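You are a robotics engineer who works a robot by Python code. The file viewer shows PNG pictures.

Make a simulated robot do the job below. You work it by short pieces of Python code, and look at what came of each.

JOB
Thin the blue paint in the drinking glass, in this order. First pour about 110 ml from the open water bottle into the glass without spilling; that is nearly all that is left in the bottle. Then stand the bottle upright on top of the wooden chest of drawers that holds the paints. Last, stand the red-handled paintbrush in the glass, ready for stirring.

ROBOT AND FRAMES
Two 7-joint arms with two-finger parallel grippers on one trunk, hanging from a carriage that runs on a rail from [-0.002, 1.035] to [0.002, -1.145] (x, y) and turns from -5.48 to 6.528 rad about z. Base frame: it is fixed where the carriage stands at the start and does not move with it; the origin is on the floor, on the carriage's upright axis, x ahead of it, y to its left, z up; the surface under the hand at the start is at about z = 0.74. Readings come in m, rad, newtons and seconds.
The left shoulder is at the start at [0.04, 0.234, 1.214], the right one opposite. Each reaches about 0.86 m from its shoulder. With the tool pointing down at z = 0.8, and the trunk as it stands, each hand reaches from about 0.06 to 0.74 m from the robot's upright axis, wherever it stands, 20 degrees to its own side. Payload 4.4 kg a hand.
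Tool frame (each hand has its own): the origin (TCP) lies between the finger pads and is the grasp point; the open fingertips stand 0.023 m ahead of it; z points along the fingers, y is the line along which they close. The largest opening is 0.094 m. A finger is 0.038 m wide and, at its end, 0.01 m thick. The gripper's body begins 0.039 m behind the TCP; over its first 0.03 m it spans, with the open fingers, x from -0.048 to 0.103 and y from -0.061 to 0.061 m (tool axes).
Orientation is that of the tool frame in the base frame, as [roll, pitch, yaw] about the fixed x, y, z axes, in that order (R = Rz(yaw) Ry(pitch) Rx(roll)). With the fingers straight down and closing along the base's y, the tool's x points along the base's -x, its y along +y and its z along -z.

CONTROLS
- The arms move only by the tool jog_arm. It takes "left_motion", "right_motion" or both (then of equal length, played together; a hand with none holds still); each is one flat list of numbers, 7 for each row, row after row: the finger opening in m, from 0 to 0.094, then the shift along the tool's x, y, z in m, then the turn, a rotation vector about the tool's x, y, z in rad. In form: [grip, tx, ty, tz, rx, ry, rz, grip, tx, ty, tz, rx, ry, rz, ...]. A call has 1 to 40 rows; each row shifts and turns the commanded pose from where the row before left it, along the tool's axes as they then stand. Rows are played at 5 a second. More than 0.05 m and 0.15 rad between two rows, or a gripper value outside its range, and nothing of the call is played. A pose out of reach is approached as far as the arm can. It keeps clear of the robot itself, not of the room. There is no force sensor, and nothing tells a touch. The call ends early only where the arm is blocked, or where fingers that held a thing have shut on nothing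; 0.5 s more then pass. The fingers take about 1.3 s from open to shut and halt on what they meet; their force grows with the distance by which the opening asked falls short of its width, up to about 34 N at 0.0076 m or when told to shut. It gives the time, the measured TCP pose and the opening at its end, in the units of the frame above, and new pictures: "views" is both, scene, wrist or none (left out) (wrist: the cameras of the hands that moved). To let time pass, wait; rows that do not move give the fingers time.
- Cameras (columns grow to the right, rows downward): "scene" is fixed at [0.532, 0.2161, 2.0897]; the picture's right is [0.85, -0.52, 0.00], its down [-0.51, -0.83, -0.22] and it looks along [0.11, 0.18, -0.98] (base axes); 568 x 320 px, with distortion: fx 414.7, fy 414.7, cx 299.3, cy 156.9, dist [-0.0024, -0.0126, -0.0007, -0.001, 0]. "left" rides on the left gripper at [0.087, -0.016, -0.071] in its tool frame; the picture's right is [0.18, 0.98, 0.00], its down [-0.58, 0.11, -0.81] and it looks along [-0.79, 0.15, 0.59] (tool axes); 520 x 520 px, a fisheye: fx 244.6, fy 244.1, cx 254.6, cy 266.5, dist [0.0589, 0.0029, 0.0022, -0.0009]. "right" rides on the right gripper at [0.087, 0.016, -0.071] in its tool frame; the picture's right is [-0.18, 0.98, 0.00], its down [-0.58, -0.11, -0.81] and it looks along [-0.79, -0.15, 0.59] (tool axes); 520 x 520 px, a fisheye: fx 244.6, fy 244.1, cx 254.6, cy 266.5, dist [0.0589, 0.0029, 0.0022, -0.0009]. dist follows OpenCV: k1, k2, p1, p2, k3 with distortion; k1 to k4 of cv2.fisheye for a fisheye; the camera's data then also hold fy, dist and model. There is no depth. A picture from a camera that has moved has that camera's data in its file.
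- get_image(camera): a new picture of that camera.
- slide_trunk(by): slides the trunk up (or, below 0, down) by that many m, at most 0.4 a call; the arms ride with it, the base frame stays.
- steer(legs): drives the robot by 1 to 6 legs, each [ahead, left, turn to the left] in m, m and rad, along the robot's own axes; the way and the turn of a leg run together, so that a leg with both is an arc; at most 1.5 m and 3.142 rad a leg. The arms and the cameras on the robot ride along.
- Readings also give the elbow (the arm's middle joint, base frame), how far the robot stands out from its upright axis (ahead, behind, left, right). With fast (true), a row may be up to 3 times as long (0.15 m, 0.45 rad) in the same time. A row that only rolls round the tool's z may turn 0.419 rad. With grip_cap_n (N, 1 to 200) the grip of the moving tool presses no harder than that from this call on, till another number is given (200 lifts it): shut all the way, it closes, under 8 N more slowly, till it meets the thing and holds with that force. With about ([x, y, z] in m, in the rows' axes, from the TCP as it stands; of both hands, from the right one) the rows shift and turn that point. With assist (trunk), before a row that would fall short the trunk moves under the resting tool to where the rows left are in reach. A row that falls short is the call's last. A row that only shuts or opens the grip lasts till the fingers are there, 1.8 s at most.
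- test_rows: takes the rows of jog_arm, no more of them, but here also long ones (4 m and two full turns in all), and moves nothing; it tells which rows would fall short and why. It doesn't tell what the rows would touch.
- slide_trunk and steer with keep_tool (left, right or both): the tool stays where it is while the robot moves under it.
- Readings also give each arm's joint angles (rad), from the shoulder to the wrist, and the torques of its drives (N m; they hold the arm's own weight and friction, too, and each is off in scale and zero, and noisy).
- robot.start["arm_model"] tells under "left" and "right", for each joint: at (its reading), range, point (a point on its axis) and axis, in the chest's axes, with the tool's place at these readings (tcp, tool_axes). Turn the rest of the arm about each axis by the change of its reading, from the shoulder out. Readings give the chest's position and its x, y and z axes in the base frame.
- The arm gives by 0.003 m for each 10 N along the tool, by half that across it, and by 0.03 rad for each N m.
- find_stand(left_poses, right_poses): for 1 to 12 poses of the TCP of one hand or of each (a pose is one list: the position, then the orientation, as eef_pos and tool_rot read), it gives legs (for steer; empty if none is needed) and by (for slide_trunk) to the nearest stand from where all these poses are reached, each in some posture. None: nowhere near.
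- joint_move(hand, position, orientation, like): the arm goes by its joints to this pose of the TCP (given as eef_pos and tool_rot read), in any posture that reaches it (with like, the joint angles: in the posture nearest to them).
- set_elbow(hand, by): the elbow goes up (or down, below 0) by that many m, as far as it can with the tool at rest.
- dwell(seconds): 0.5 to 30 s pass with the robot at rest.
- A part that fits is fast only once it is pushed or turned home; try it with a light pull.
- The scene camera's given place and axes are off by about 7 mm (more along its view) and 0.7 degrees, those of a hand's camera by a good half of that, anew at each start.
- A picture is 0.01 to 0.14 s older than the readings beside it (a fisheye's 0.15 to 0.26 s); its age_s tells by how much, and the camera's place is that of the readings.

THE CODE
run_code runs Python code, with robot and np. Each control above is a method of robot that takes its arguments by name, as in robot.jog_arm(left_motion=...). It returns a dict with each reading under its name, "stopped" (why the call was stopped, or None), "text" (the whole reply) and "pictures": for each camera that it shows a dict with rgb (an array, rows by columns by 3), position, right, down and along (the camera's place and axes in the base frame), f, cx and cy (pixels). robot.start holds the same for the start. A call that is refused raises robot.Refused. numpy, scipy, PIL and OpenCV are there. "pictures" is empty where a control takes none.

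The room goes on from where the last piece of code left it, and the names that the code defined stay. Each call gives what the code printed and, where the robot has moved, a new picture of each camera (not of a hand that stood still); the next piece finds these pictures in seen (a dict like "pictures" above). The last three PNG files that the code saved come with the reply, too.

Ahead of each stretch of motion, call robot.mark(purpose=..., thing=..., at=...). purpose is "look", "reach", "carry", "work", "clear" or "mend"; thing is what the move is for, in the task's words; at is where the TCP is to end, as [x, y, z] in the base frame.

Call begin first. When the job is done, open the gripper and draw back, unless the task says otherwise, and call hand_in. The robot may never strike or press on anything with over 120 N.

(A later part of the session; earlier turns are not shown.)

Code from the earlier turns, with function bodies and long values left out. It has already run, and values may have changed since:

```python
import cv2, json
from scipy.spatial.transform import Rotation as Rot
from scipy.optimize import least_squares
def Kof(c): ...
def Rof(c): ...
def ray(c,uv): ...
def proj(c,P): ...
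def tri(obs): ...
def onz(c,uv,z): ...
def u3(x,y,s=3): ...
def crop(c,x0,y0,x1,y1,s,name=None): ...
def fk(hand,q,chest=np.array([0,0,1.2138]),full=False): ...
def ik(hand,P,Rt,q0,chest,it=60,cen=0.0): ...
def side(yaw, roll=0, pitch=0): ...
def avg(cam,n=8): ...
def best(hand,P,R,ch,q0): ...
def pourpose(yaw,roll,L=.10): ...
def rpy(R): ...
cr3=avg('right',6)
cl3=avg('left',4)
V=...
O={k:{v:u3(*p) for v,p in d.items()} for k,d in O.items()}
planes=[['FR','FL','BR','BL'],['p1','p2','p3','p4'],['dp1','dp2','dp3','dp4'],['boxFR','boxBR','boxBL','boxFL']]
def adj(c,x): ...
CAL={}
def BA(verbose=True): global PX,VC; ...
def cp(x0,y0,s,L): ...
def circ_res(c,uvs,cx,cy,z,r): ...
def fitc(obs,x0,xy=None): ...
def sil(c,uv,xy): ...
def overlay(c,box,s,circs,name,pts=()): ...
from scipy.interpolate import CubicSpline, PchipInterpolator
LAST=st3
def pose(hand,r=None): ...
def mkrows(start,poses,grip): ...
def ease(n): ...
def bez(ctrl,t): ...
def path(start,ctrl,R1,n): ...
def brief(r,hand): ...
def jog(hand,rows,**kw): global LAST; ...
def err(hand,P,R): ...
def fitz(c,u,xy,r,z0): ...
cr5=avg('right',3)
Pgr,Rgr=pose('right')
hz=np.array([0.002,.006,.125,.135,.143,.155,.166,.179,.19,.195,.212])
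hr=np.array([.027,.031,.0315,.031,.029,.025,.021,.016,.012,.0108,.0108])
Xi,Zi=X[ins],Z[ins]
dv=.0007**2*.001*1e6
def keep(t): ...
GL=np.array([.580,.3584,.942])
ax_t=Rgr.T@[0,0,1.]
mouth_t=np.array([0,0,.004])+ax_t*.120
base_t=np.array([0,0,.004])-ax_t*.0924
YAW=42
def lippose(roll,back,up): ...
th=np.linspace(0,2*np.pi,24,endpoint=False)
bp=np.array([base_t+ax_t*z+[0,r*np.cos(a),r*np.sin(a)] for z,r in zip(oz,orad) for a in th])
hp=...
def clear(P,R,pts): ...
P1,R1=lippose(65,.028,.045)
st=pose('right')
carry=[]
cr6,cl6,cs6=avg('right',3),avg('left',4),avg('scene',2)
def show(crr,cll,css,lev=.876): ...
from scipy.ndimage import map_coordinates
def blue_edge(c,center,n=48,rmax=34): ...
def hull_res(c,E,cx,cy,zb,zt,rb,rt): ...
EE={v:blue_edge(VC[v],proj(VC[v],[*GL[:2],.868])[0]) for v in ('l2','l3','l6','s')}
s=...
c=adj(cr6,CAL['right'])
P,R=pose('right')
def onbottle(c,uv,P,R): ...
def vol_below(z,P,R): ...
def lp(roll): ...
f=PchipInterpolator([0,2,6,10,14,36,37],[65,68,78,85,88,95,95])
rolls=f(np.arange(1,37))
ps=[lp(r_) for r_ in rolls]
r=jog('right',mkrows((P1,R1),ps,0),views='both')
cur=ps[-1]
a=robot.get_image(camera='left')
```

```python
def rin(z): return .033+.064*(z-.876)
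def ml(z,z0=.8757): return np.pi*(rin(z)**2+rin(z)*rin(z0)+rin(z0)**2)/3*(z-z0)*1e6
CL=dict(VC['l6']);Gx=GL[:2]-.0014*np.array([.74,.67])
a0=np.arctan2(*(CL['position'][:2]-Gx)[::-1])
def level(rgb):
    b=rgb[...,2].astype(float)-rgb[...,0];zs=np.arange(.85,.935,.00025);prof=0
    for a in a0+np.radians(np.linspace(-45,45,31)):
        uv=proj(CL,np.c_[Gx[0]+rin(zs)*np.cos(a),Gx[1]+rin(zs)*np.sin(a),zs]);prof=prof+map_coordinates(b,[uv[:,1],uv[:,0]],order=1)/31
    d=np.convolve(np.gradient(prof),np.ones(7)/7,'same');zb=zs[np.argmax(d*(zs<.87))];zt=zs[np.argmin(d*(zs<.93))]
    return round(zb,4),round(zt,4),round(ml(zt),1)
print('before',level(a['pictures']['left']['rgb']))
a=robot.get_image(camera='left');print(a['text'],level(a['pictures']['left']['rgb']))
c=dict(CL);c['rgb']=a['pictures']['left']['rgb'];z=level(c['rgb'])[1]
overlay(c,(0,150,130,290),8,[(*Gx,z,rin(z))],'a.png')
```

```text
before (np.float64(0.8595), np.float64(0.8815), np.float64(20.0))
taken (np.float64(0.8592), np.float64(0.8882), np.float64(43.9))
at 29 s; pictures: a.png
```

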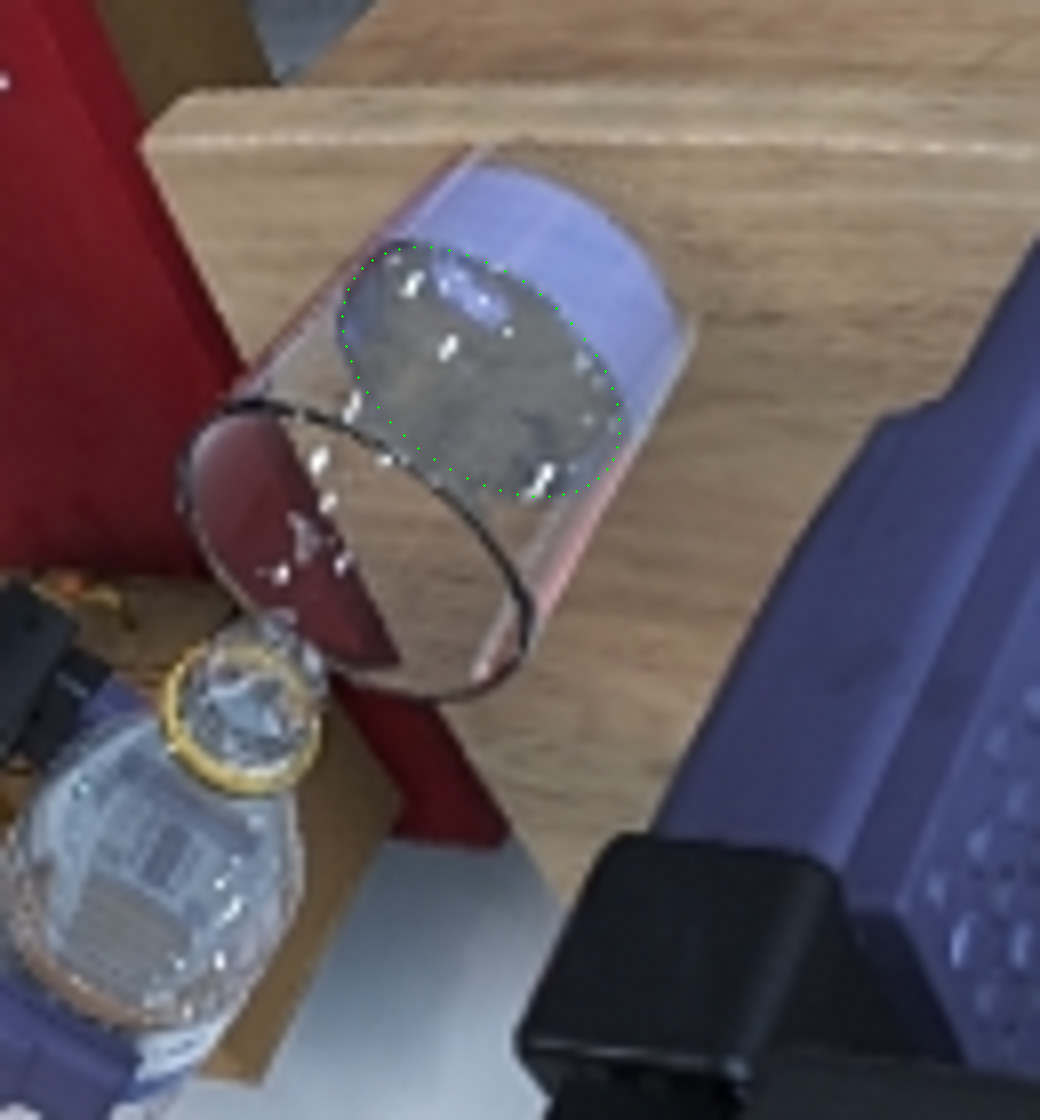

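```python
def lp(roll): return lippose(roll,np.interp(roll,[95,97,110],[.010,.015,.014]),np.interp(roll,[95,100],[.0182,.018]))
rolls=np.linspace(95,101,23)[1:];ps=[lp(r_) for r_ in rolls]
robot.mark(purpose='work',thing='pour water from the bottle into the drinking glass',at=ps[-1][0].tolist())
r=jog('right',mkrows(cur,ps,0));err('right',*ps[-1]);cur=ps[-1]
a=robot.get_image(camera='left');print(level(a['pictures']['left']['rgb']))
c=dict(CL);c['rgb']=a['pictures']['left']['rgb'];z=level(c['rgb'])[1]
overlay(c,(0,150,130,290),8,[(*Gx,z,rin(z))],'a.png')
```

```text
t 34.0 stopped None pos [0.6638, 0.2589, 0.9927] rot [1.569, 0.186, 2.301] w 0.0609 
 q [1.773, 0.316, -2.133, 1.585, -0.592, -0.642, -2.419] tau [27.63, 1.34, 10.75, -1.74, -0.18, -0.79, 0.06] el [0.3992, -0.1047, 1.1436] chest [-0.0004, 0.223, 1.0843]
 err [-0.0011 -0.0006 -0.0015] [ 0.0056  0.0027 -0.0025]
(np.float64(0.8592), np.float64(0.9002), np.float64(88.0))
at 34 s; pictures: scene, right, a.png
```

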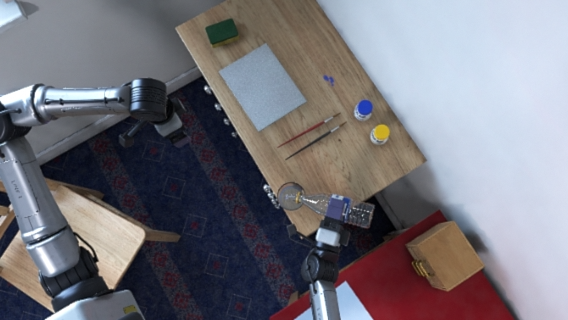

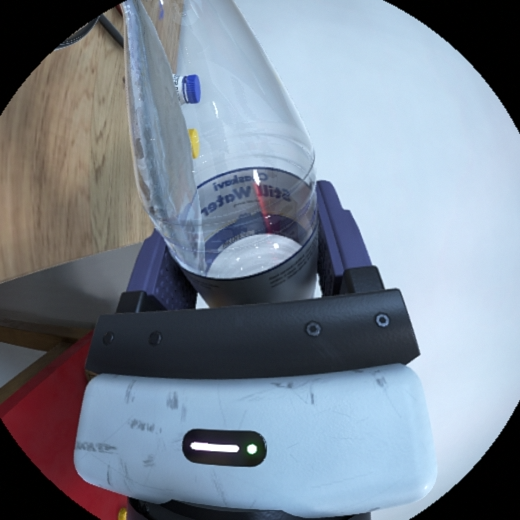

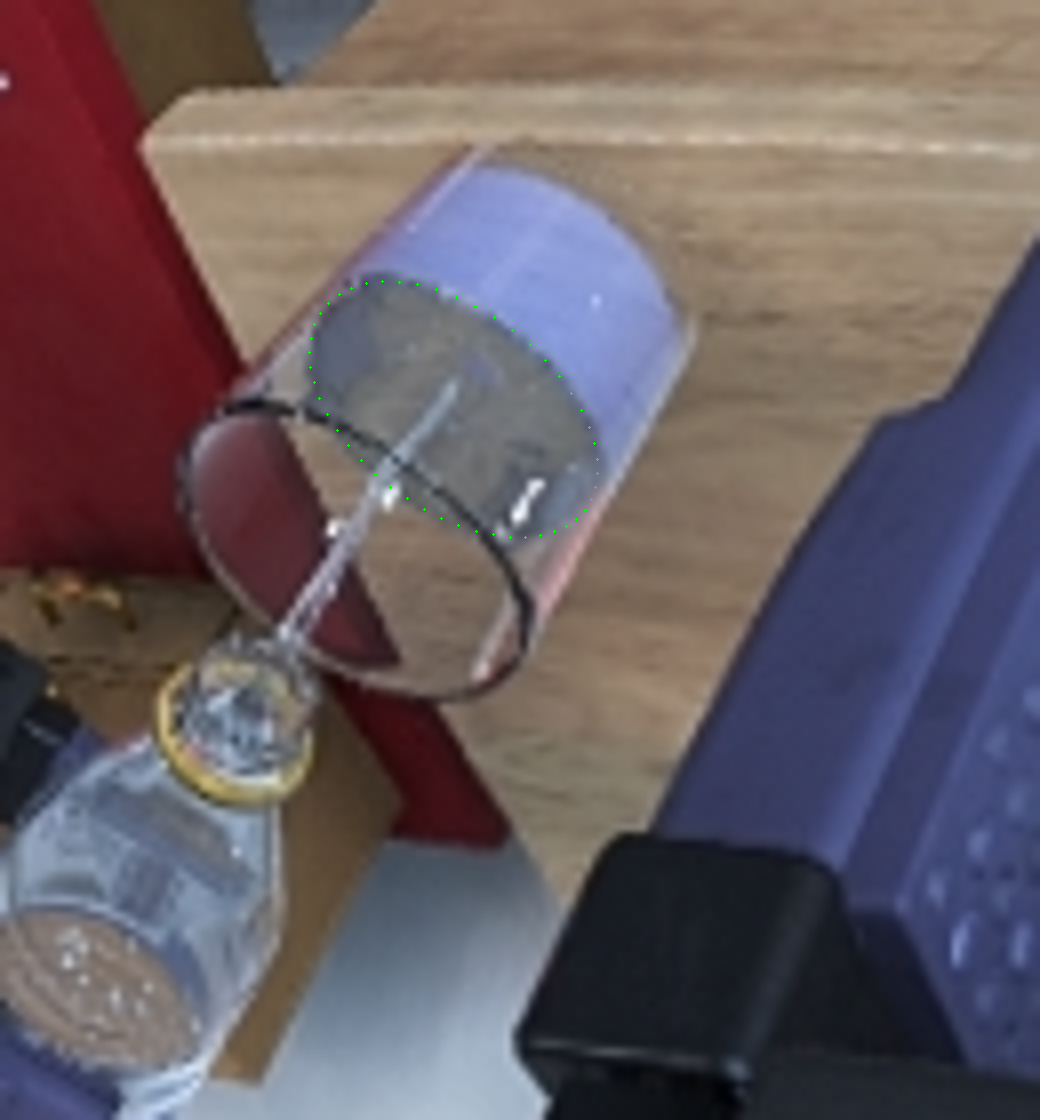

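```python
a=robot.get_image(camera='left');print(level(a['pictures']['left']['rgb']))
cr8=robot.get_image(camera='right')['pictures']['right'];st8=LAST
c=dict(CL);c['rgb']=a['pictures']['left']['rgb'];z=level(c['rgb'])[1]
overlay(c,(0,150,130,290),8,[(*Gx,z,rin(z))],'a.png');crop(cr8,0,0,400,330,3,'c.png')
```

```text
(np.float64(0.859), np.float64(0.9025), np.float64(96.4))
at 38 s; pictures: a.png, c.png
```

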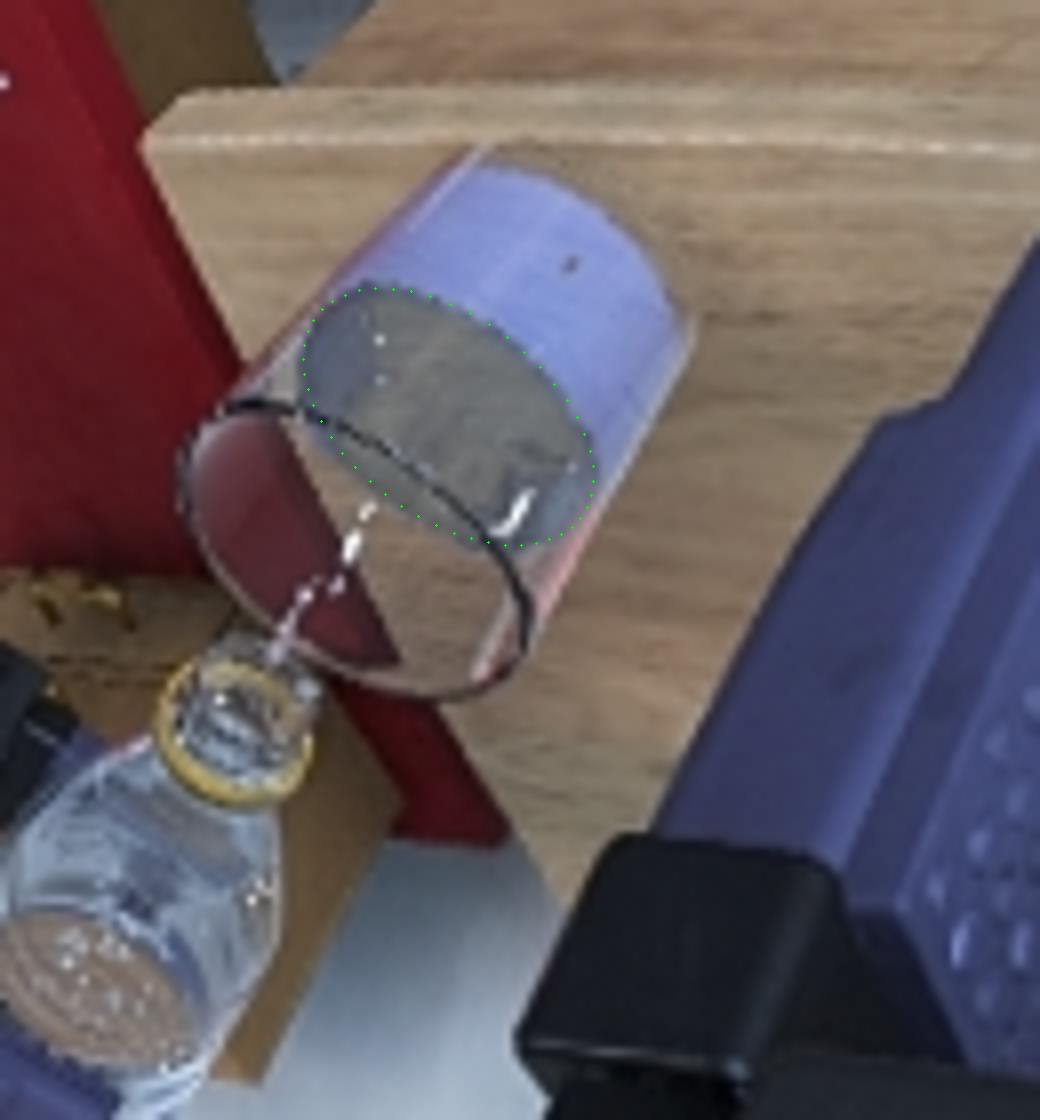

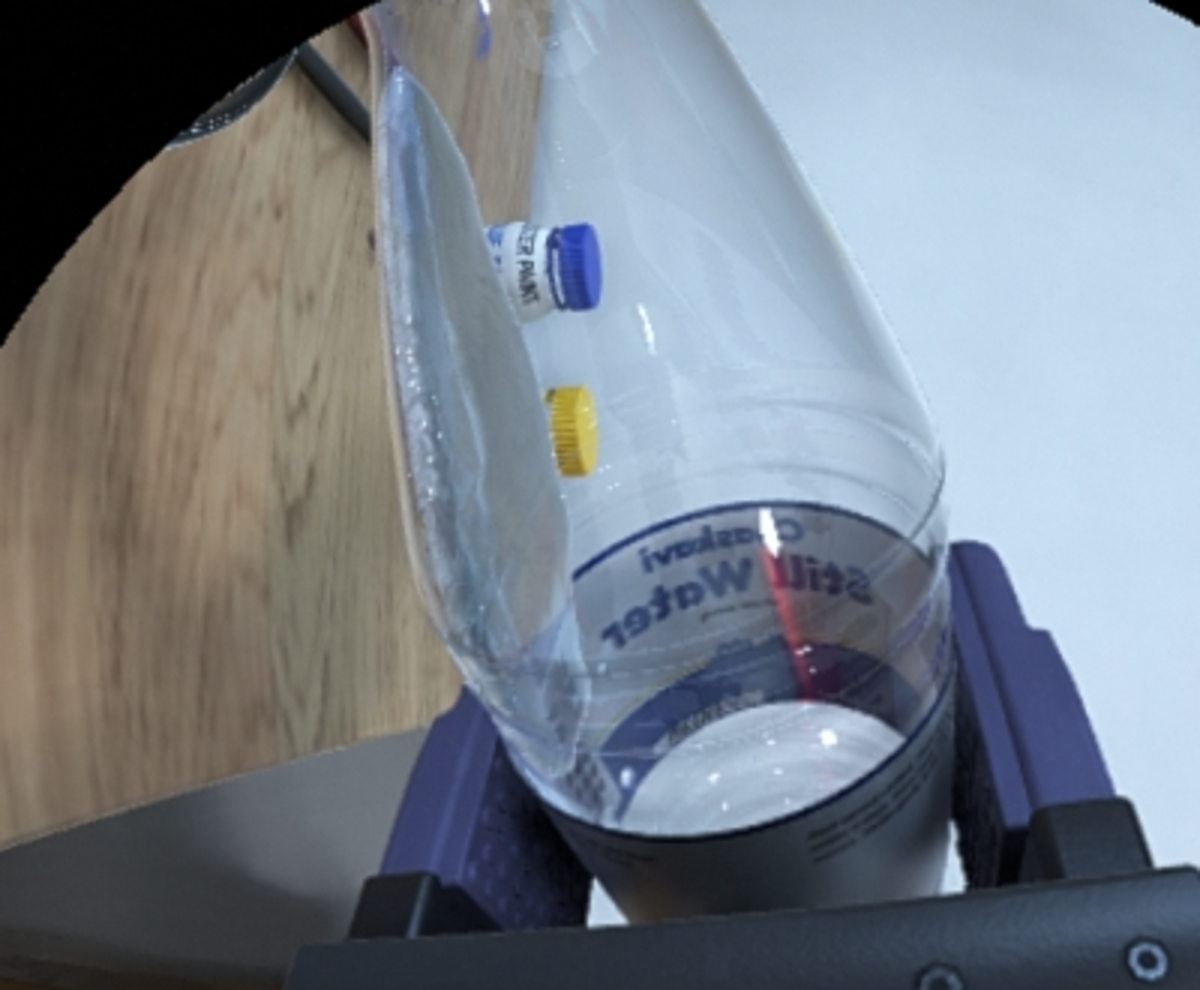

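```python
rolls=np.linspace(101,106,13)[1:];ps=[lp(r_) for r_ in rolls]
robot.mark(purpose='work',thing='pour water from the bottle into the drinking glass',at=ps[-1][0].tolist())
r=jog('right',mkrows(cur,ps,0));err('right',*ps[-1]);cur=ps[-1]
a=robot.get_image(camera='left');print(level(a['pictures']['left']['rgb']))
P,R=pose('right',st8);c8=adj(cr8,CAL['right'])
print([round(vol_below(onbottle(c8,p,P,R)[1][2],P,R)) for p in cp(0,0,3,[(465,165),(520,330),(553,450),(570,560),(588,700)])])
a=robot.get_image(camera='left');print(level(a['pictures']['left']['rgb']))
cr9=robot.get_image(camera='right')['pictures']['right'];st9=LAST
c=dict(CL);c['rgb']=a['pictures']['left']['rgb'];z=level(c['rgb'])[1]
overlay(c,(0,150,130,290),8,[(*Gx,z,rin(z))],'a.png');crop(cr9,0,0,400,330,3,'c.png')
overlay(CL,(0,150,130,290),8,[(*Gx,.8757,rin(.8757))],'b.png')
```

```text
t 40.9 stopped None pos [0.6617, 0.2616, 1.0037] rot [1.565, 0.282, 2.302] w 0.061 
 q [1.815, 0.302, -2.164, 1.599, -0.574, -0.66, -2.484] tau [26.27, 0.88, 10.92, -2.05, -0.37, -0.87, -0.02] el [0.401, -0.0991, 1.1586] chest [-0.0004, 0.223, 1.0842]
 err [-0.0006 -0.0008 -0.0005] [ 0.0017 -0.006  -0.0002]
(np.float64(0.859), np.float64(0.905), np.float64(105.9))
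[17, 19, 20, 20, 19]
(np.float64(0.859), np.float64(0.9055), np.float64(107.8))
at 42 s; pictures: scene, right, a.png, c.png, b.png
```

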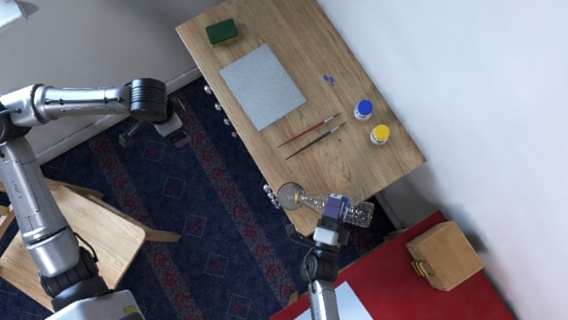

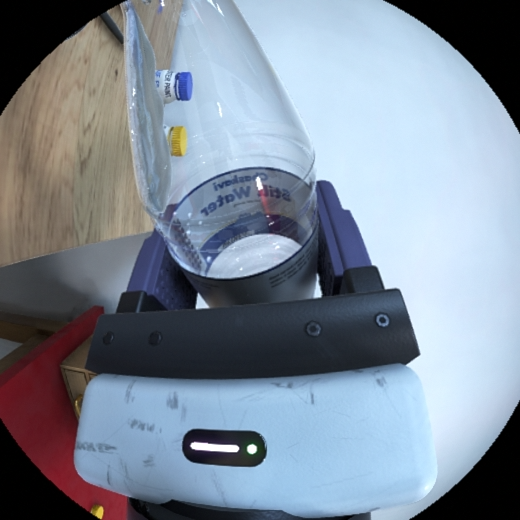

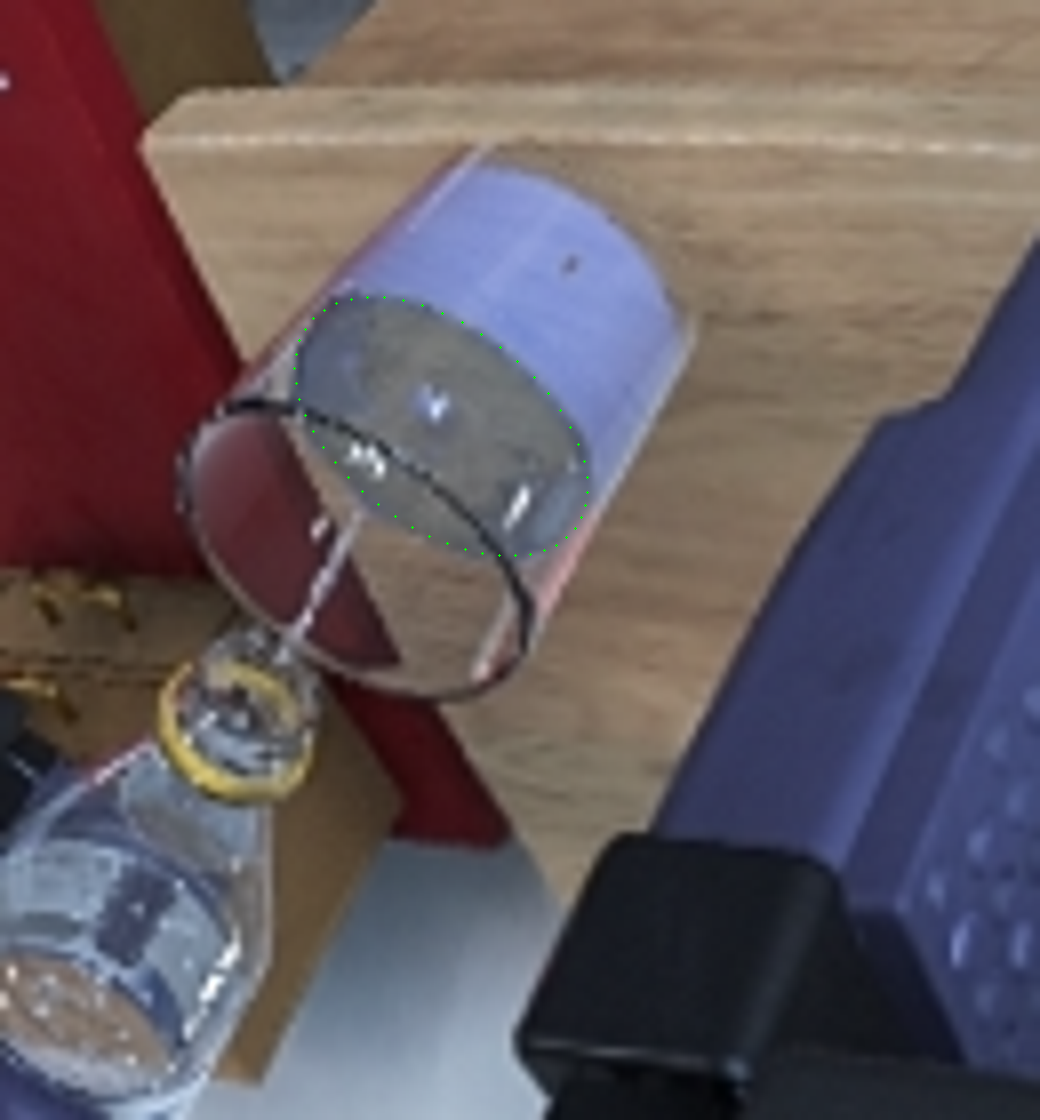

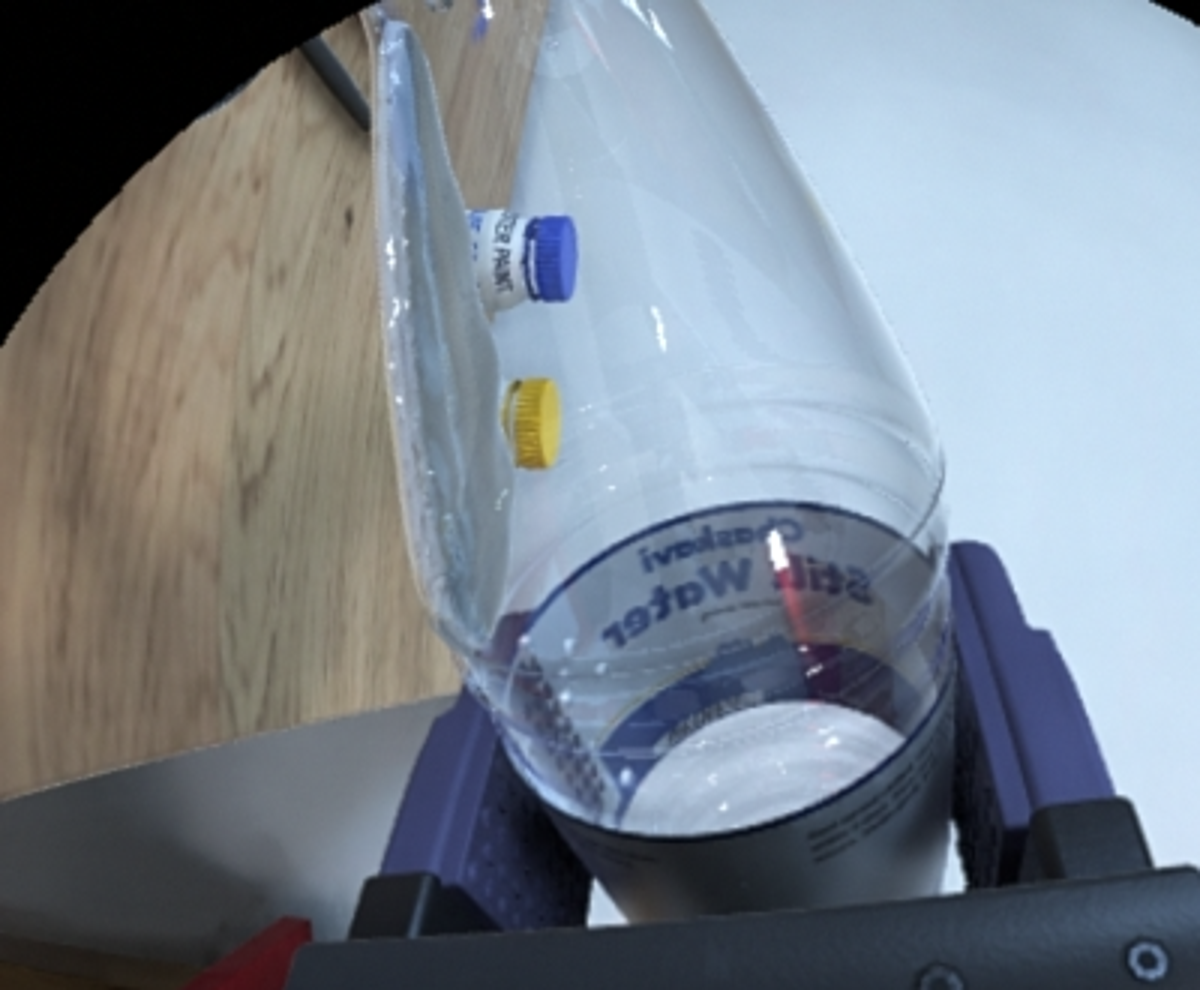

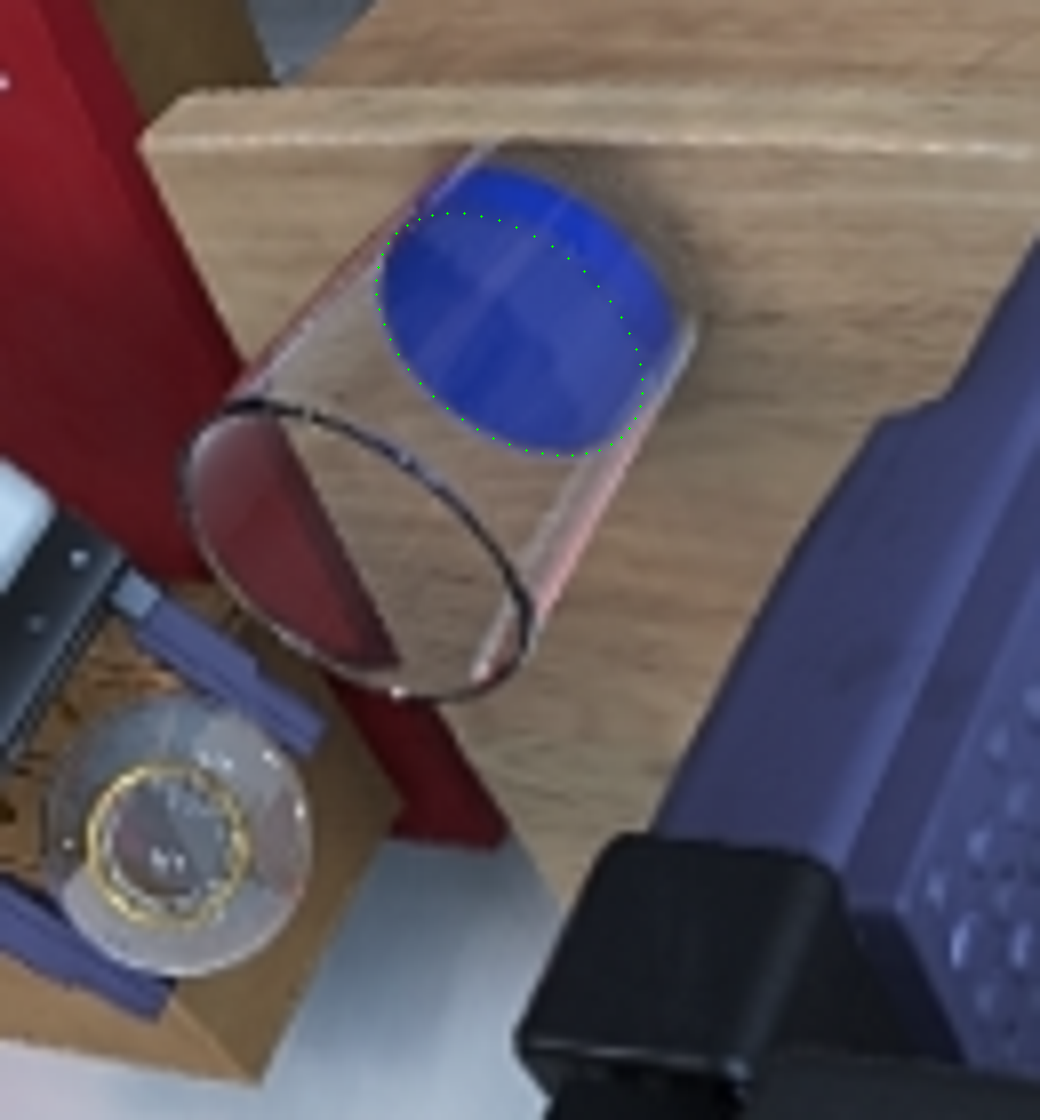

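```python
a=robot.get_image(camera='left');print(level(a['pictures']['left']['rgb']))
Rpl=Rot.from_euler('z',YAW-18,degrees=True).as_matrix()@Rgr
Ppl=np.array([.748,.318,.9405])
n=20;rolls=106*(1-ease(n));back=[]
def lpb(roll): return lippose(roll,np.interp(roll,[65,85,106],[.022,.013,.0143]),np.interp(roll,[65,78,90,106],[.052,.036,.024,.018]))
P65=lpb(65)[0];Pab=Ppl+[0,0,.02]
for r_ in rolls:
    if r_>=65: back.append(lpb(r_))
    else:
        u=(65-r_)/65;Rr=side(YAW,r_)@Rot.from_rotvec(u*Rot.from_matrix(side(YAW).T@Rpl).as_rotvec()).as_matrix()
        back.append((bez([P65,P65+[.018,0,.004],Pab+[-.015,-.015,.008],Pab],u),Rr))
back+=[(Ppl+[0,0,h],Rpl) for h in (.013,.008,.005)]
for p,R in back: print(p,clear(p,R,bp),clear(p,R,hp))
rows=mkrows(cur,back,0);t=robot.test_rows(right_motion=rows)['text'];print(t)
assert 'every row' in t and min(clear(p,R,np.r_[bp,hp])[0] for p,R in back)>.012
robot.mark(purpose='carry',thing='water bottle, to the top of the chest of drawers',at=Ppl.tolist())
jog('right',rows);err('right',*back[-1]);cur=back[-1];st10=LAST
cr10,cl10=avg('right',3),avg('left',4);print(level(cl10['rgb']))
P,R=pose('right');bb=P+R@base_t
overlay(adj(cl10,CAL['left']),(0,150,160,330),6,[(*bb[:2],.8486,.031),(*Gx,.906,rin(.906))],'a.png')
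```

```text
(np.float64(0.859), np.float64(0.907), np.float64(113.6))
[0.6627 0.262  1.003 ] [0.015 0.109 0.188] [0.022 0.083 0.189]
[0.6636 0.2609 0.9994] [0.016 0.109 0.182] [0.022 0.08  0.187]
[0.6649 0.2595 0.9937] [0.016 0.106 0.174] [0.022 0.077 0.185]
[0.6662 0.2581 0.9861] [0.017 0.101 0.165] [0.023 0.072 0.184]
[0.667  0.2572 0.9769] [0.018 0.095 0.157] [0.024 0.067 0.185]
[0.6676 0.2565 0.97  ] [0.021 0.085 0.153] [0.029 0.061 0.189]
[0.6689 0.2551 0.9628] [0.024 0.072 0.149] [0.035 0.055 0.191]
[0.6689 0.255  0.9566] [0.028 0.058 0.147] [0.041 0.046 0.191]
[0.6722 0.2561 0.9546] [0.035 0.045 0.145] [0.037 0.039 0.185]
[0.681  0.2599 0.9565] [0.047 0.035 0.145] [0.032 0.033 0.176]
[0.6913 0.2666 0.9586] [0.057 0.026 0.151] [0.029 0.033 0.168]
[0.7024 0.2752 0.9606] [0.067 0.021 0.16 ] [0.032 0.037 0.162]
[0.7132 0.2845 0.9621] [0.077 0.019 0.173] [0.041 0.041 0.159]
[0.723  0.2936 0.9631] [0.085 0.018 0.187] [0.043 0.046 0.157]
[0.7314 0.3015 0.9634] [0.092 0.018 0.199] [0.045 0.051 0.157]
[0.7379 0.308  0.9631] [0.097 0.018 0.21 ] [0.045 0.056 0.159]
[0.7427 0.3127 0.9624] [0.1   0.018 0.219] [0.047 0.059 0.161]
[0.7458 0.3157 0.9615] [0.101 0.019 0.226] [0.044 0.062 0.162]
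[0.7475 0.3175 0.9608] [0.102 0.019 0.23 ] [0.043 0.063 0.163]
[0.748  0.318  0.9605] [0.102 0.019 0.231] [0.043 0.064 0.163]
[0.748  0.318  0.9535] [0.102 0.012 0.231] [0.043 0.057 0.162]
[0.748  0.318  0.9485] [0.102 0.007 0.231] [0.043 0.052 0.161]
[0.748  0.318  0.9455] [0.102 0.004 0.231] [0.043 0.049 0.161]
every row is in reach
t 50.4 stopped None pos [0.7484, 0.3191, 0.9449] rot [-2.798, -1.562, 0.389] w 0.061 
 q [1.222, 0.103, -1.339, 1.007, -0.552, -0.134, -1.408] tau [29.42, -1.38, 8.77, 2.81, -0.08, -0.14, 0.0] el [0.3956, -0.0186, 0.9662] chest [-0.0002, 0.2228, 1.0887]
 err [ 0.0004  0.0011 -0.0006] [ 0.0015  0.002  -0.0019]
(np.float64(0.859), np.float64(0.907), np.float64(113.6))
at 51 s; pictures: scene, right, a.png
```

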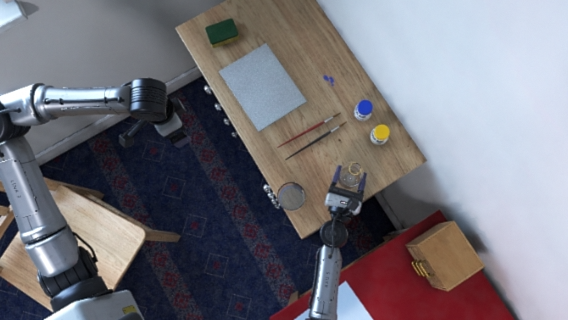

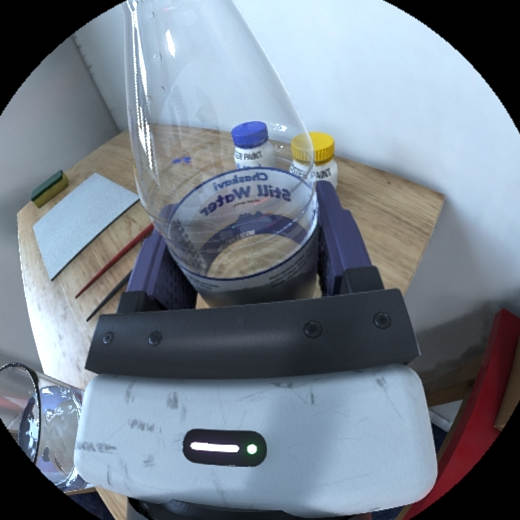

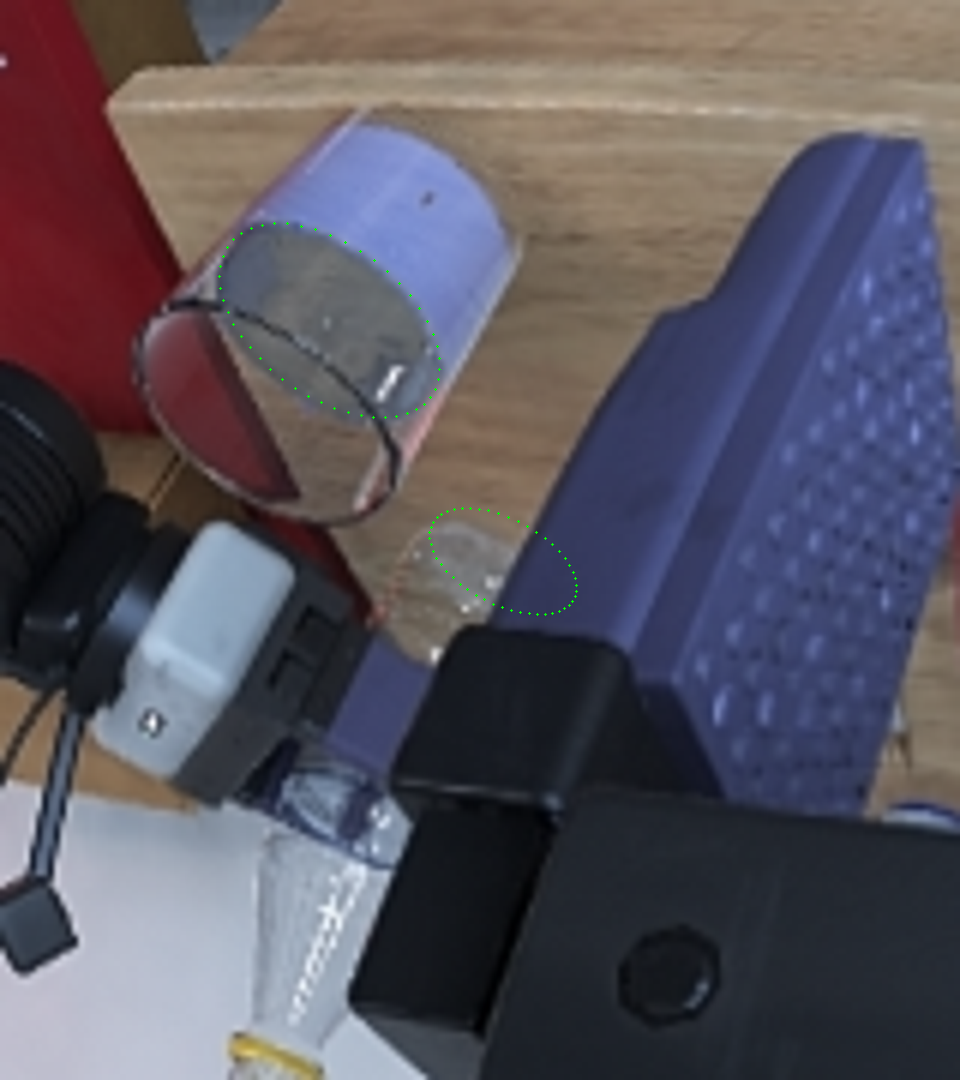

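```python
ps=[(Ppl+[0,0,h],Rpl) for h in (.002,0)]
jog('right',mkrows(cur,ps,0));err('right',*ps[-1]);cur=ps[-1]
cr11=avg('right',3)
g0=cv2.cvtColor(cr10['rgb'],cv2.COLOR_RGB2GRAY).astype(np.float32);g1=cv2.cvtColor(cr11['rgb'],cv2.COLOR_RGB2GRAY).astype(np.float32);g5=cv2.cvtColor(cr5['rgb'],cv2.COLOR_RGB2GRAY).astype(np.float32)
w=cv2.createHanningWindow((100,44),cv2.CV_32F)
print('label shift vs before',cv2.phaseCorrelate(g0[168:212,200:300].copy(),g1[168:212,200:300].copy(),w),'vs grasp',cv2.phaseCorrelate(g5[168:212,200:300].copy(),g1[168:212,200:300].copy(),w))
cl11=avg('left',4);overlay(adj(cl11,CAL['left']),(40,210,120,290),12,[(*bb[:2],.8486,.028)],'a.png');crop(cr10,0,80,520,400,3,'b.png')
```

```text
t 55.7 stopped None pos [0.7477, 0.3184, 0.9404] rot [-2.86, -1.562, 0.453] w 0.061 
 q [1.21, 0.099, -1.325, 1.002, -0.567, -0.129, -1.412] tau [28.97, -1.21, 8.72, 4.37, 0.02, -0.19, 0.08] el [0.3941, -0.0191, 0.9602] chest [-0.0001, 0.2228, 1.0887]
 err [-0.0003  0.0004 -0.0001] [0.001  0.0018 0.0001]
label shift vs before ((0.0306980923419502, 0.4550835014486694), 0.9939867844051785) vs grasp ((-0.0320819005991666, 0.4281306254640498), 0.9217407254113091)
at 57 s; pictures: scene, right, a.png, b.png
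```

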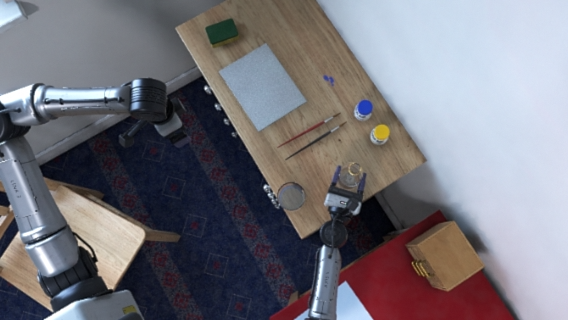

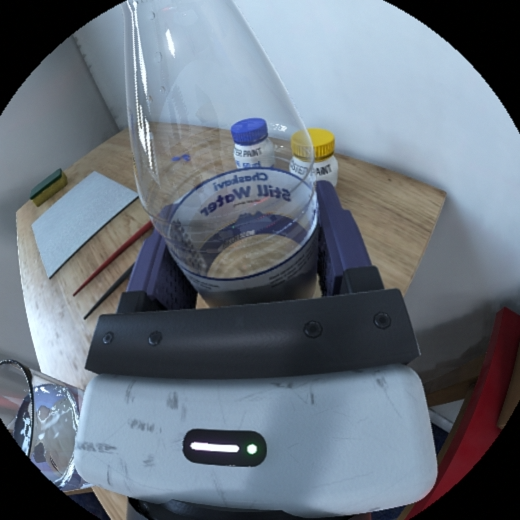

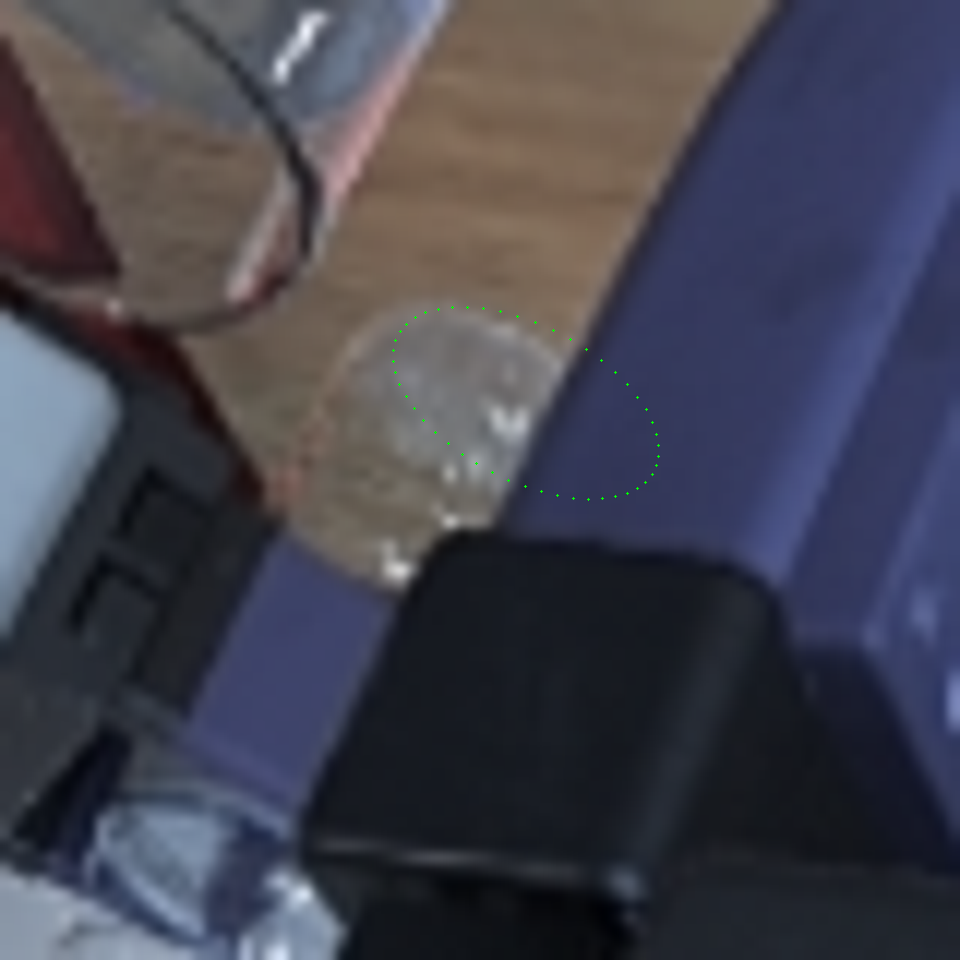

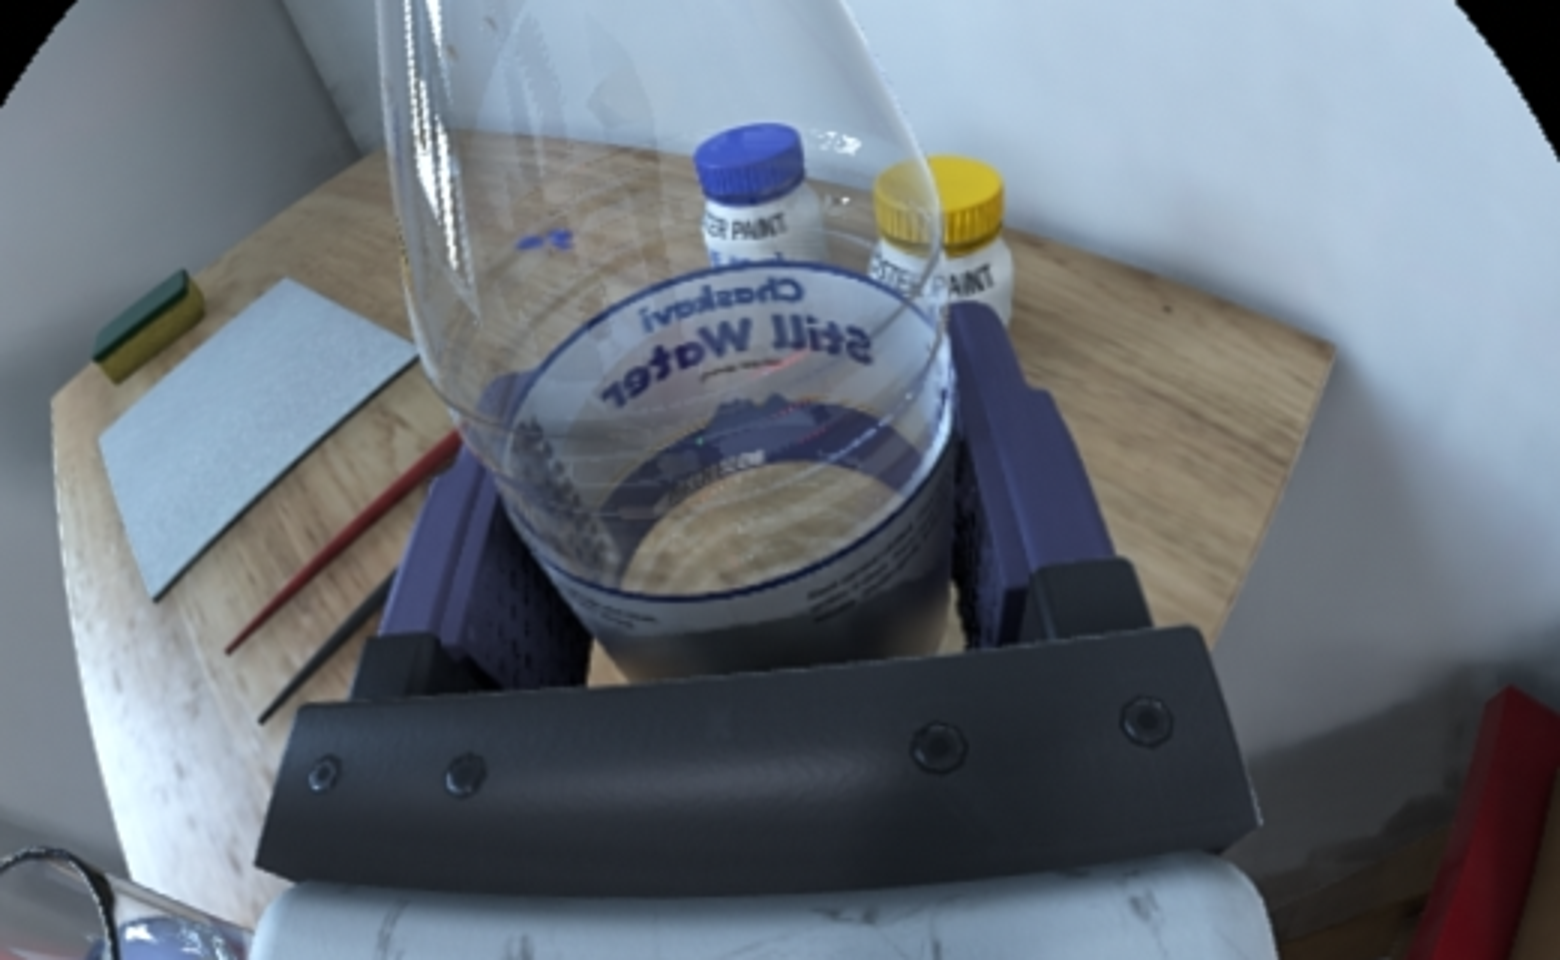

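```python
V['r10']=('right',cr10);V['r6']=('right',cr6)
for k,p in dict(FL=(50,402),BR=(1337,346),p1=(152,597),p3=(98,440),p4=(286,277),redend=(227,654),blkend=(260,723),bluecap=(747,147),yelcap=(940,181)).items(): O[k]['r10']=cp(0,80,3,[p])[0]
for k,p in dict(redtip=(513,262),blktip=(537,310),p2=(348,104),bluecap=(686,277),yelcap=(768,416)).items(): O[k]['r6']=cp(0,0,3,[p])[0]
O['knot']=dict(s=u3(1019,422),r0=u3(1255,538),l0=u3(692,696),r1=u3(1027,554),r6=u3(478,356));planes[0].append('knot')
BA()
```

```text
scene [-0.0038  0.0013  0.0005  0.0041 -0.0052  0.0025] [0.004  0.0038 0.0024 0.0033 0.0034 0.0024]
right [0.0007 0.0025 0.0014 0.004  0.0064 0.0051] [0.0007 0.0007 0.0013 0.0016 0.0011 0.0017]
left [ 0.004   0.0023 -0.0003 -0.0104 -0.0007  0.0022] [0.0012 0.0013 0.0015 0.0022 0.0018 0.0018]
rms 0.6615488057489705
FR [0.5459 0.2485 0.8487] [0.0011 0.0007 0.0011] maxres 0.8
FL [0.5441 1.0453 0.8492] [0.0017 0.0023 0.0013] maxres 0.5
BR [0.9918 0.2477 0.8493] [0.0017 0.0007 0.0012] maxres 0.5
BL [0.9933 1.051  0.8491] [0.0033 0.0038 0.0013] maxres 0.1
redend [0.6256 0.5204 0.8516] [0.0012 0.0009 0.0012] maxres 0.6
redtip [0.8497 0.5116 0.8579] [0.0015 0.001  0.0012] maxres 0.6
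blkend [0.6257 0.4744 0.8518] [0.0011 0.0008 0.0012] maxres 0.4
blktip [0.8492 0.477  0.8582] [0.0015 0.0009 0.0012] maxres 0.4
p1 [0.6017 0.5938 0.8539] [0.0012 0.001  0.0012] maxres 1.0
p2 [0.7804 0.6011 0.854 ] [0.0013 0.001  0.0012] maxres 0.6
p3 [0.5925 0.8324 0.8538] [0.0014 0.0015 0.0013] maxres 0.4
p4 [0.7718 0.8407 0.854 ] [0.0016 0.0016 0.0013] maxres 0.3
bluecap [0.9067 0.4764 0.9113] [0.0015 0.001  0.0011] maxres 1.0
yelcap [0.9058 0.3859 0.9133] [0.0017 0.0009 0.0011] maxres 1.0
cap [ 0.7463 -0.2531  0.7508] [0.0025 0.0023 0.0028] maxres 0.4
dp1 [0.5972 0.0665 0.7396] [0.0013 0.0009 0.0019] maxres 0.4
dp2 [ 0.609  -0.0813  0.7393] [0.0015 0.0013 0.002 ] maxres 0.3
dp3 [0.3882 0.0524 0.7393] [0.0012 0.0011 0.0019] maxres 0.3
dp4 [ 0.3992 -0.0966  0.7394] [0.0013 0.0014 0.002 ] maxres 0.2
boxFR [ 0.8158 -0.088   0.8803] [0.0017 0.0008 0.0012] maxres 0.7
boxBR [ 0.9463 -0.0884  0.8808] [0.0019 0.0009 0.0012] maxres 0.4
boxBL [0.9452 0.0601 0.8805] [0.0016 0.0008 0.0012] maxres 0.4
boxFL [0.8179 0.0597 0.8803] [0.0014 0.0007 0.0011] maxres 1.0
mouth [0.7291 0.0232 0.9516] [0.0013 0.0007 0.0011] maxres 0.5
rim [0.5797 0.3592 0.9386] [0.0011 0.0006 0.0012] maxres 0.4
knot [0.8012 0.4414 0.8493] [0.0015 0.0011 0.0012] maxres 1.5
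at 57 s; pictures: none, as the robot has not moved
```

```python
Pr=Ppl-side(YAW)[:,2]*.28+[0,0,.03]
ret=path(cur,[Ppl-side(YAW)[:,2]*.14,Pr],Rpl,12)
rows=mkrows(cur,[cur,cur]+ret,[.068,.094]+[.094]*12)
t=robot.test_rows(right_motion=rows)['text'];print(t);assert 'every row' in t
robot.mark(purpose='clear',thing='water bottle',at=Pr.tolist())
jog('right',rows[:14]);assert LAST['right_width']>.09
jog('right',rows[14:]);err('right',Pr,Rpl);curR=(Pr,Rpl)
cr12=avg('right',4);crop(cr12,0,0,520,330,3,'a.png')
```

```text
every row is in reach
t 59.3 stopped None pos [0.7474, 0.3186, 0.9403] rot [-2.913, -1.563, 0.505] w 0.094 
 q [1.21, 0.099, -1.326, 1.002, -0.565, -0.129, -1.412] tau [29.22, -0.77, 10.29, 3.77, -0.02, -0.22, -0.05] el [0.3941, -0.0191, 0.9602] chest [-0.0001, 0.2228, 1.0887]
t 62.1 stopped None pos [0.5395, 0.1309, 0.9696] rot [-2.918, -1.561, 0.51] w 0.094 
 q [1.218, 0.867, -1.508, 2.122, -0.386, -0.522, -1.468] tau [19.69, 3.35, 11.11, 2.35, -0.55, -0.04, 0.12] el [0.2935, -0.2741, 0.9979] chest [-0.0001, 0.2228, 1.0887]
 err [-0.0004  0.0003 -0.0009] [ 0.      0.0024 -0.0009]
at 62 s; pictures: scene, right, a.png
```

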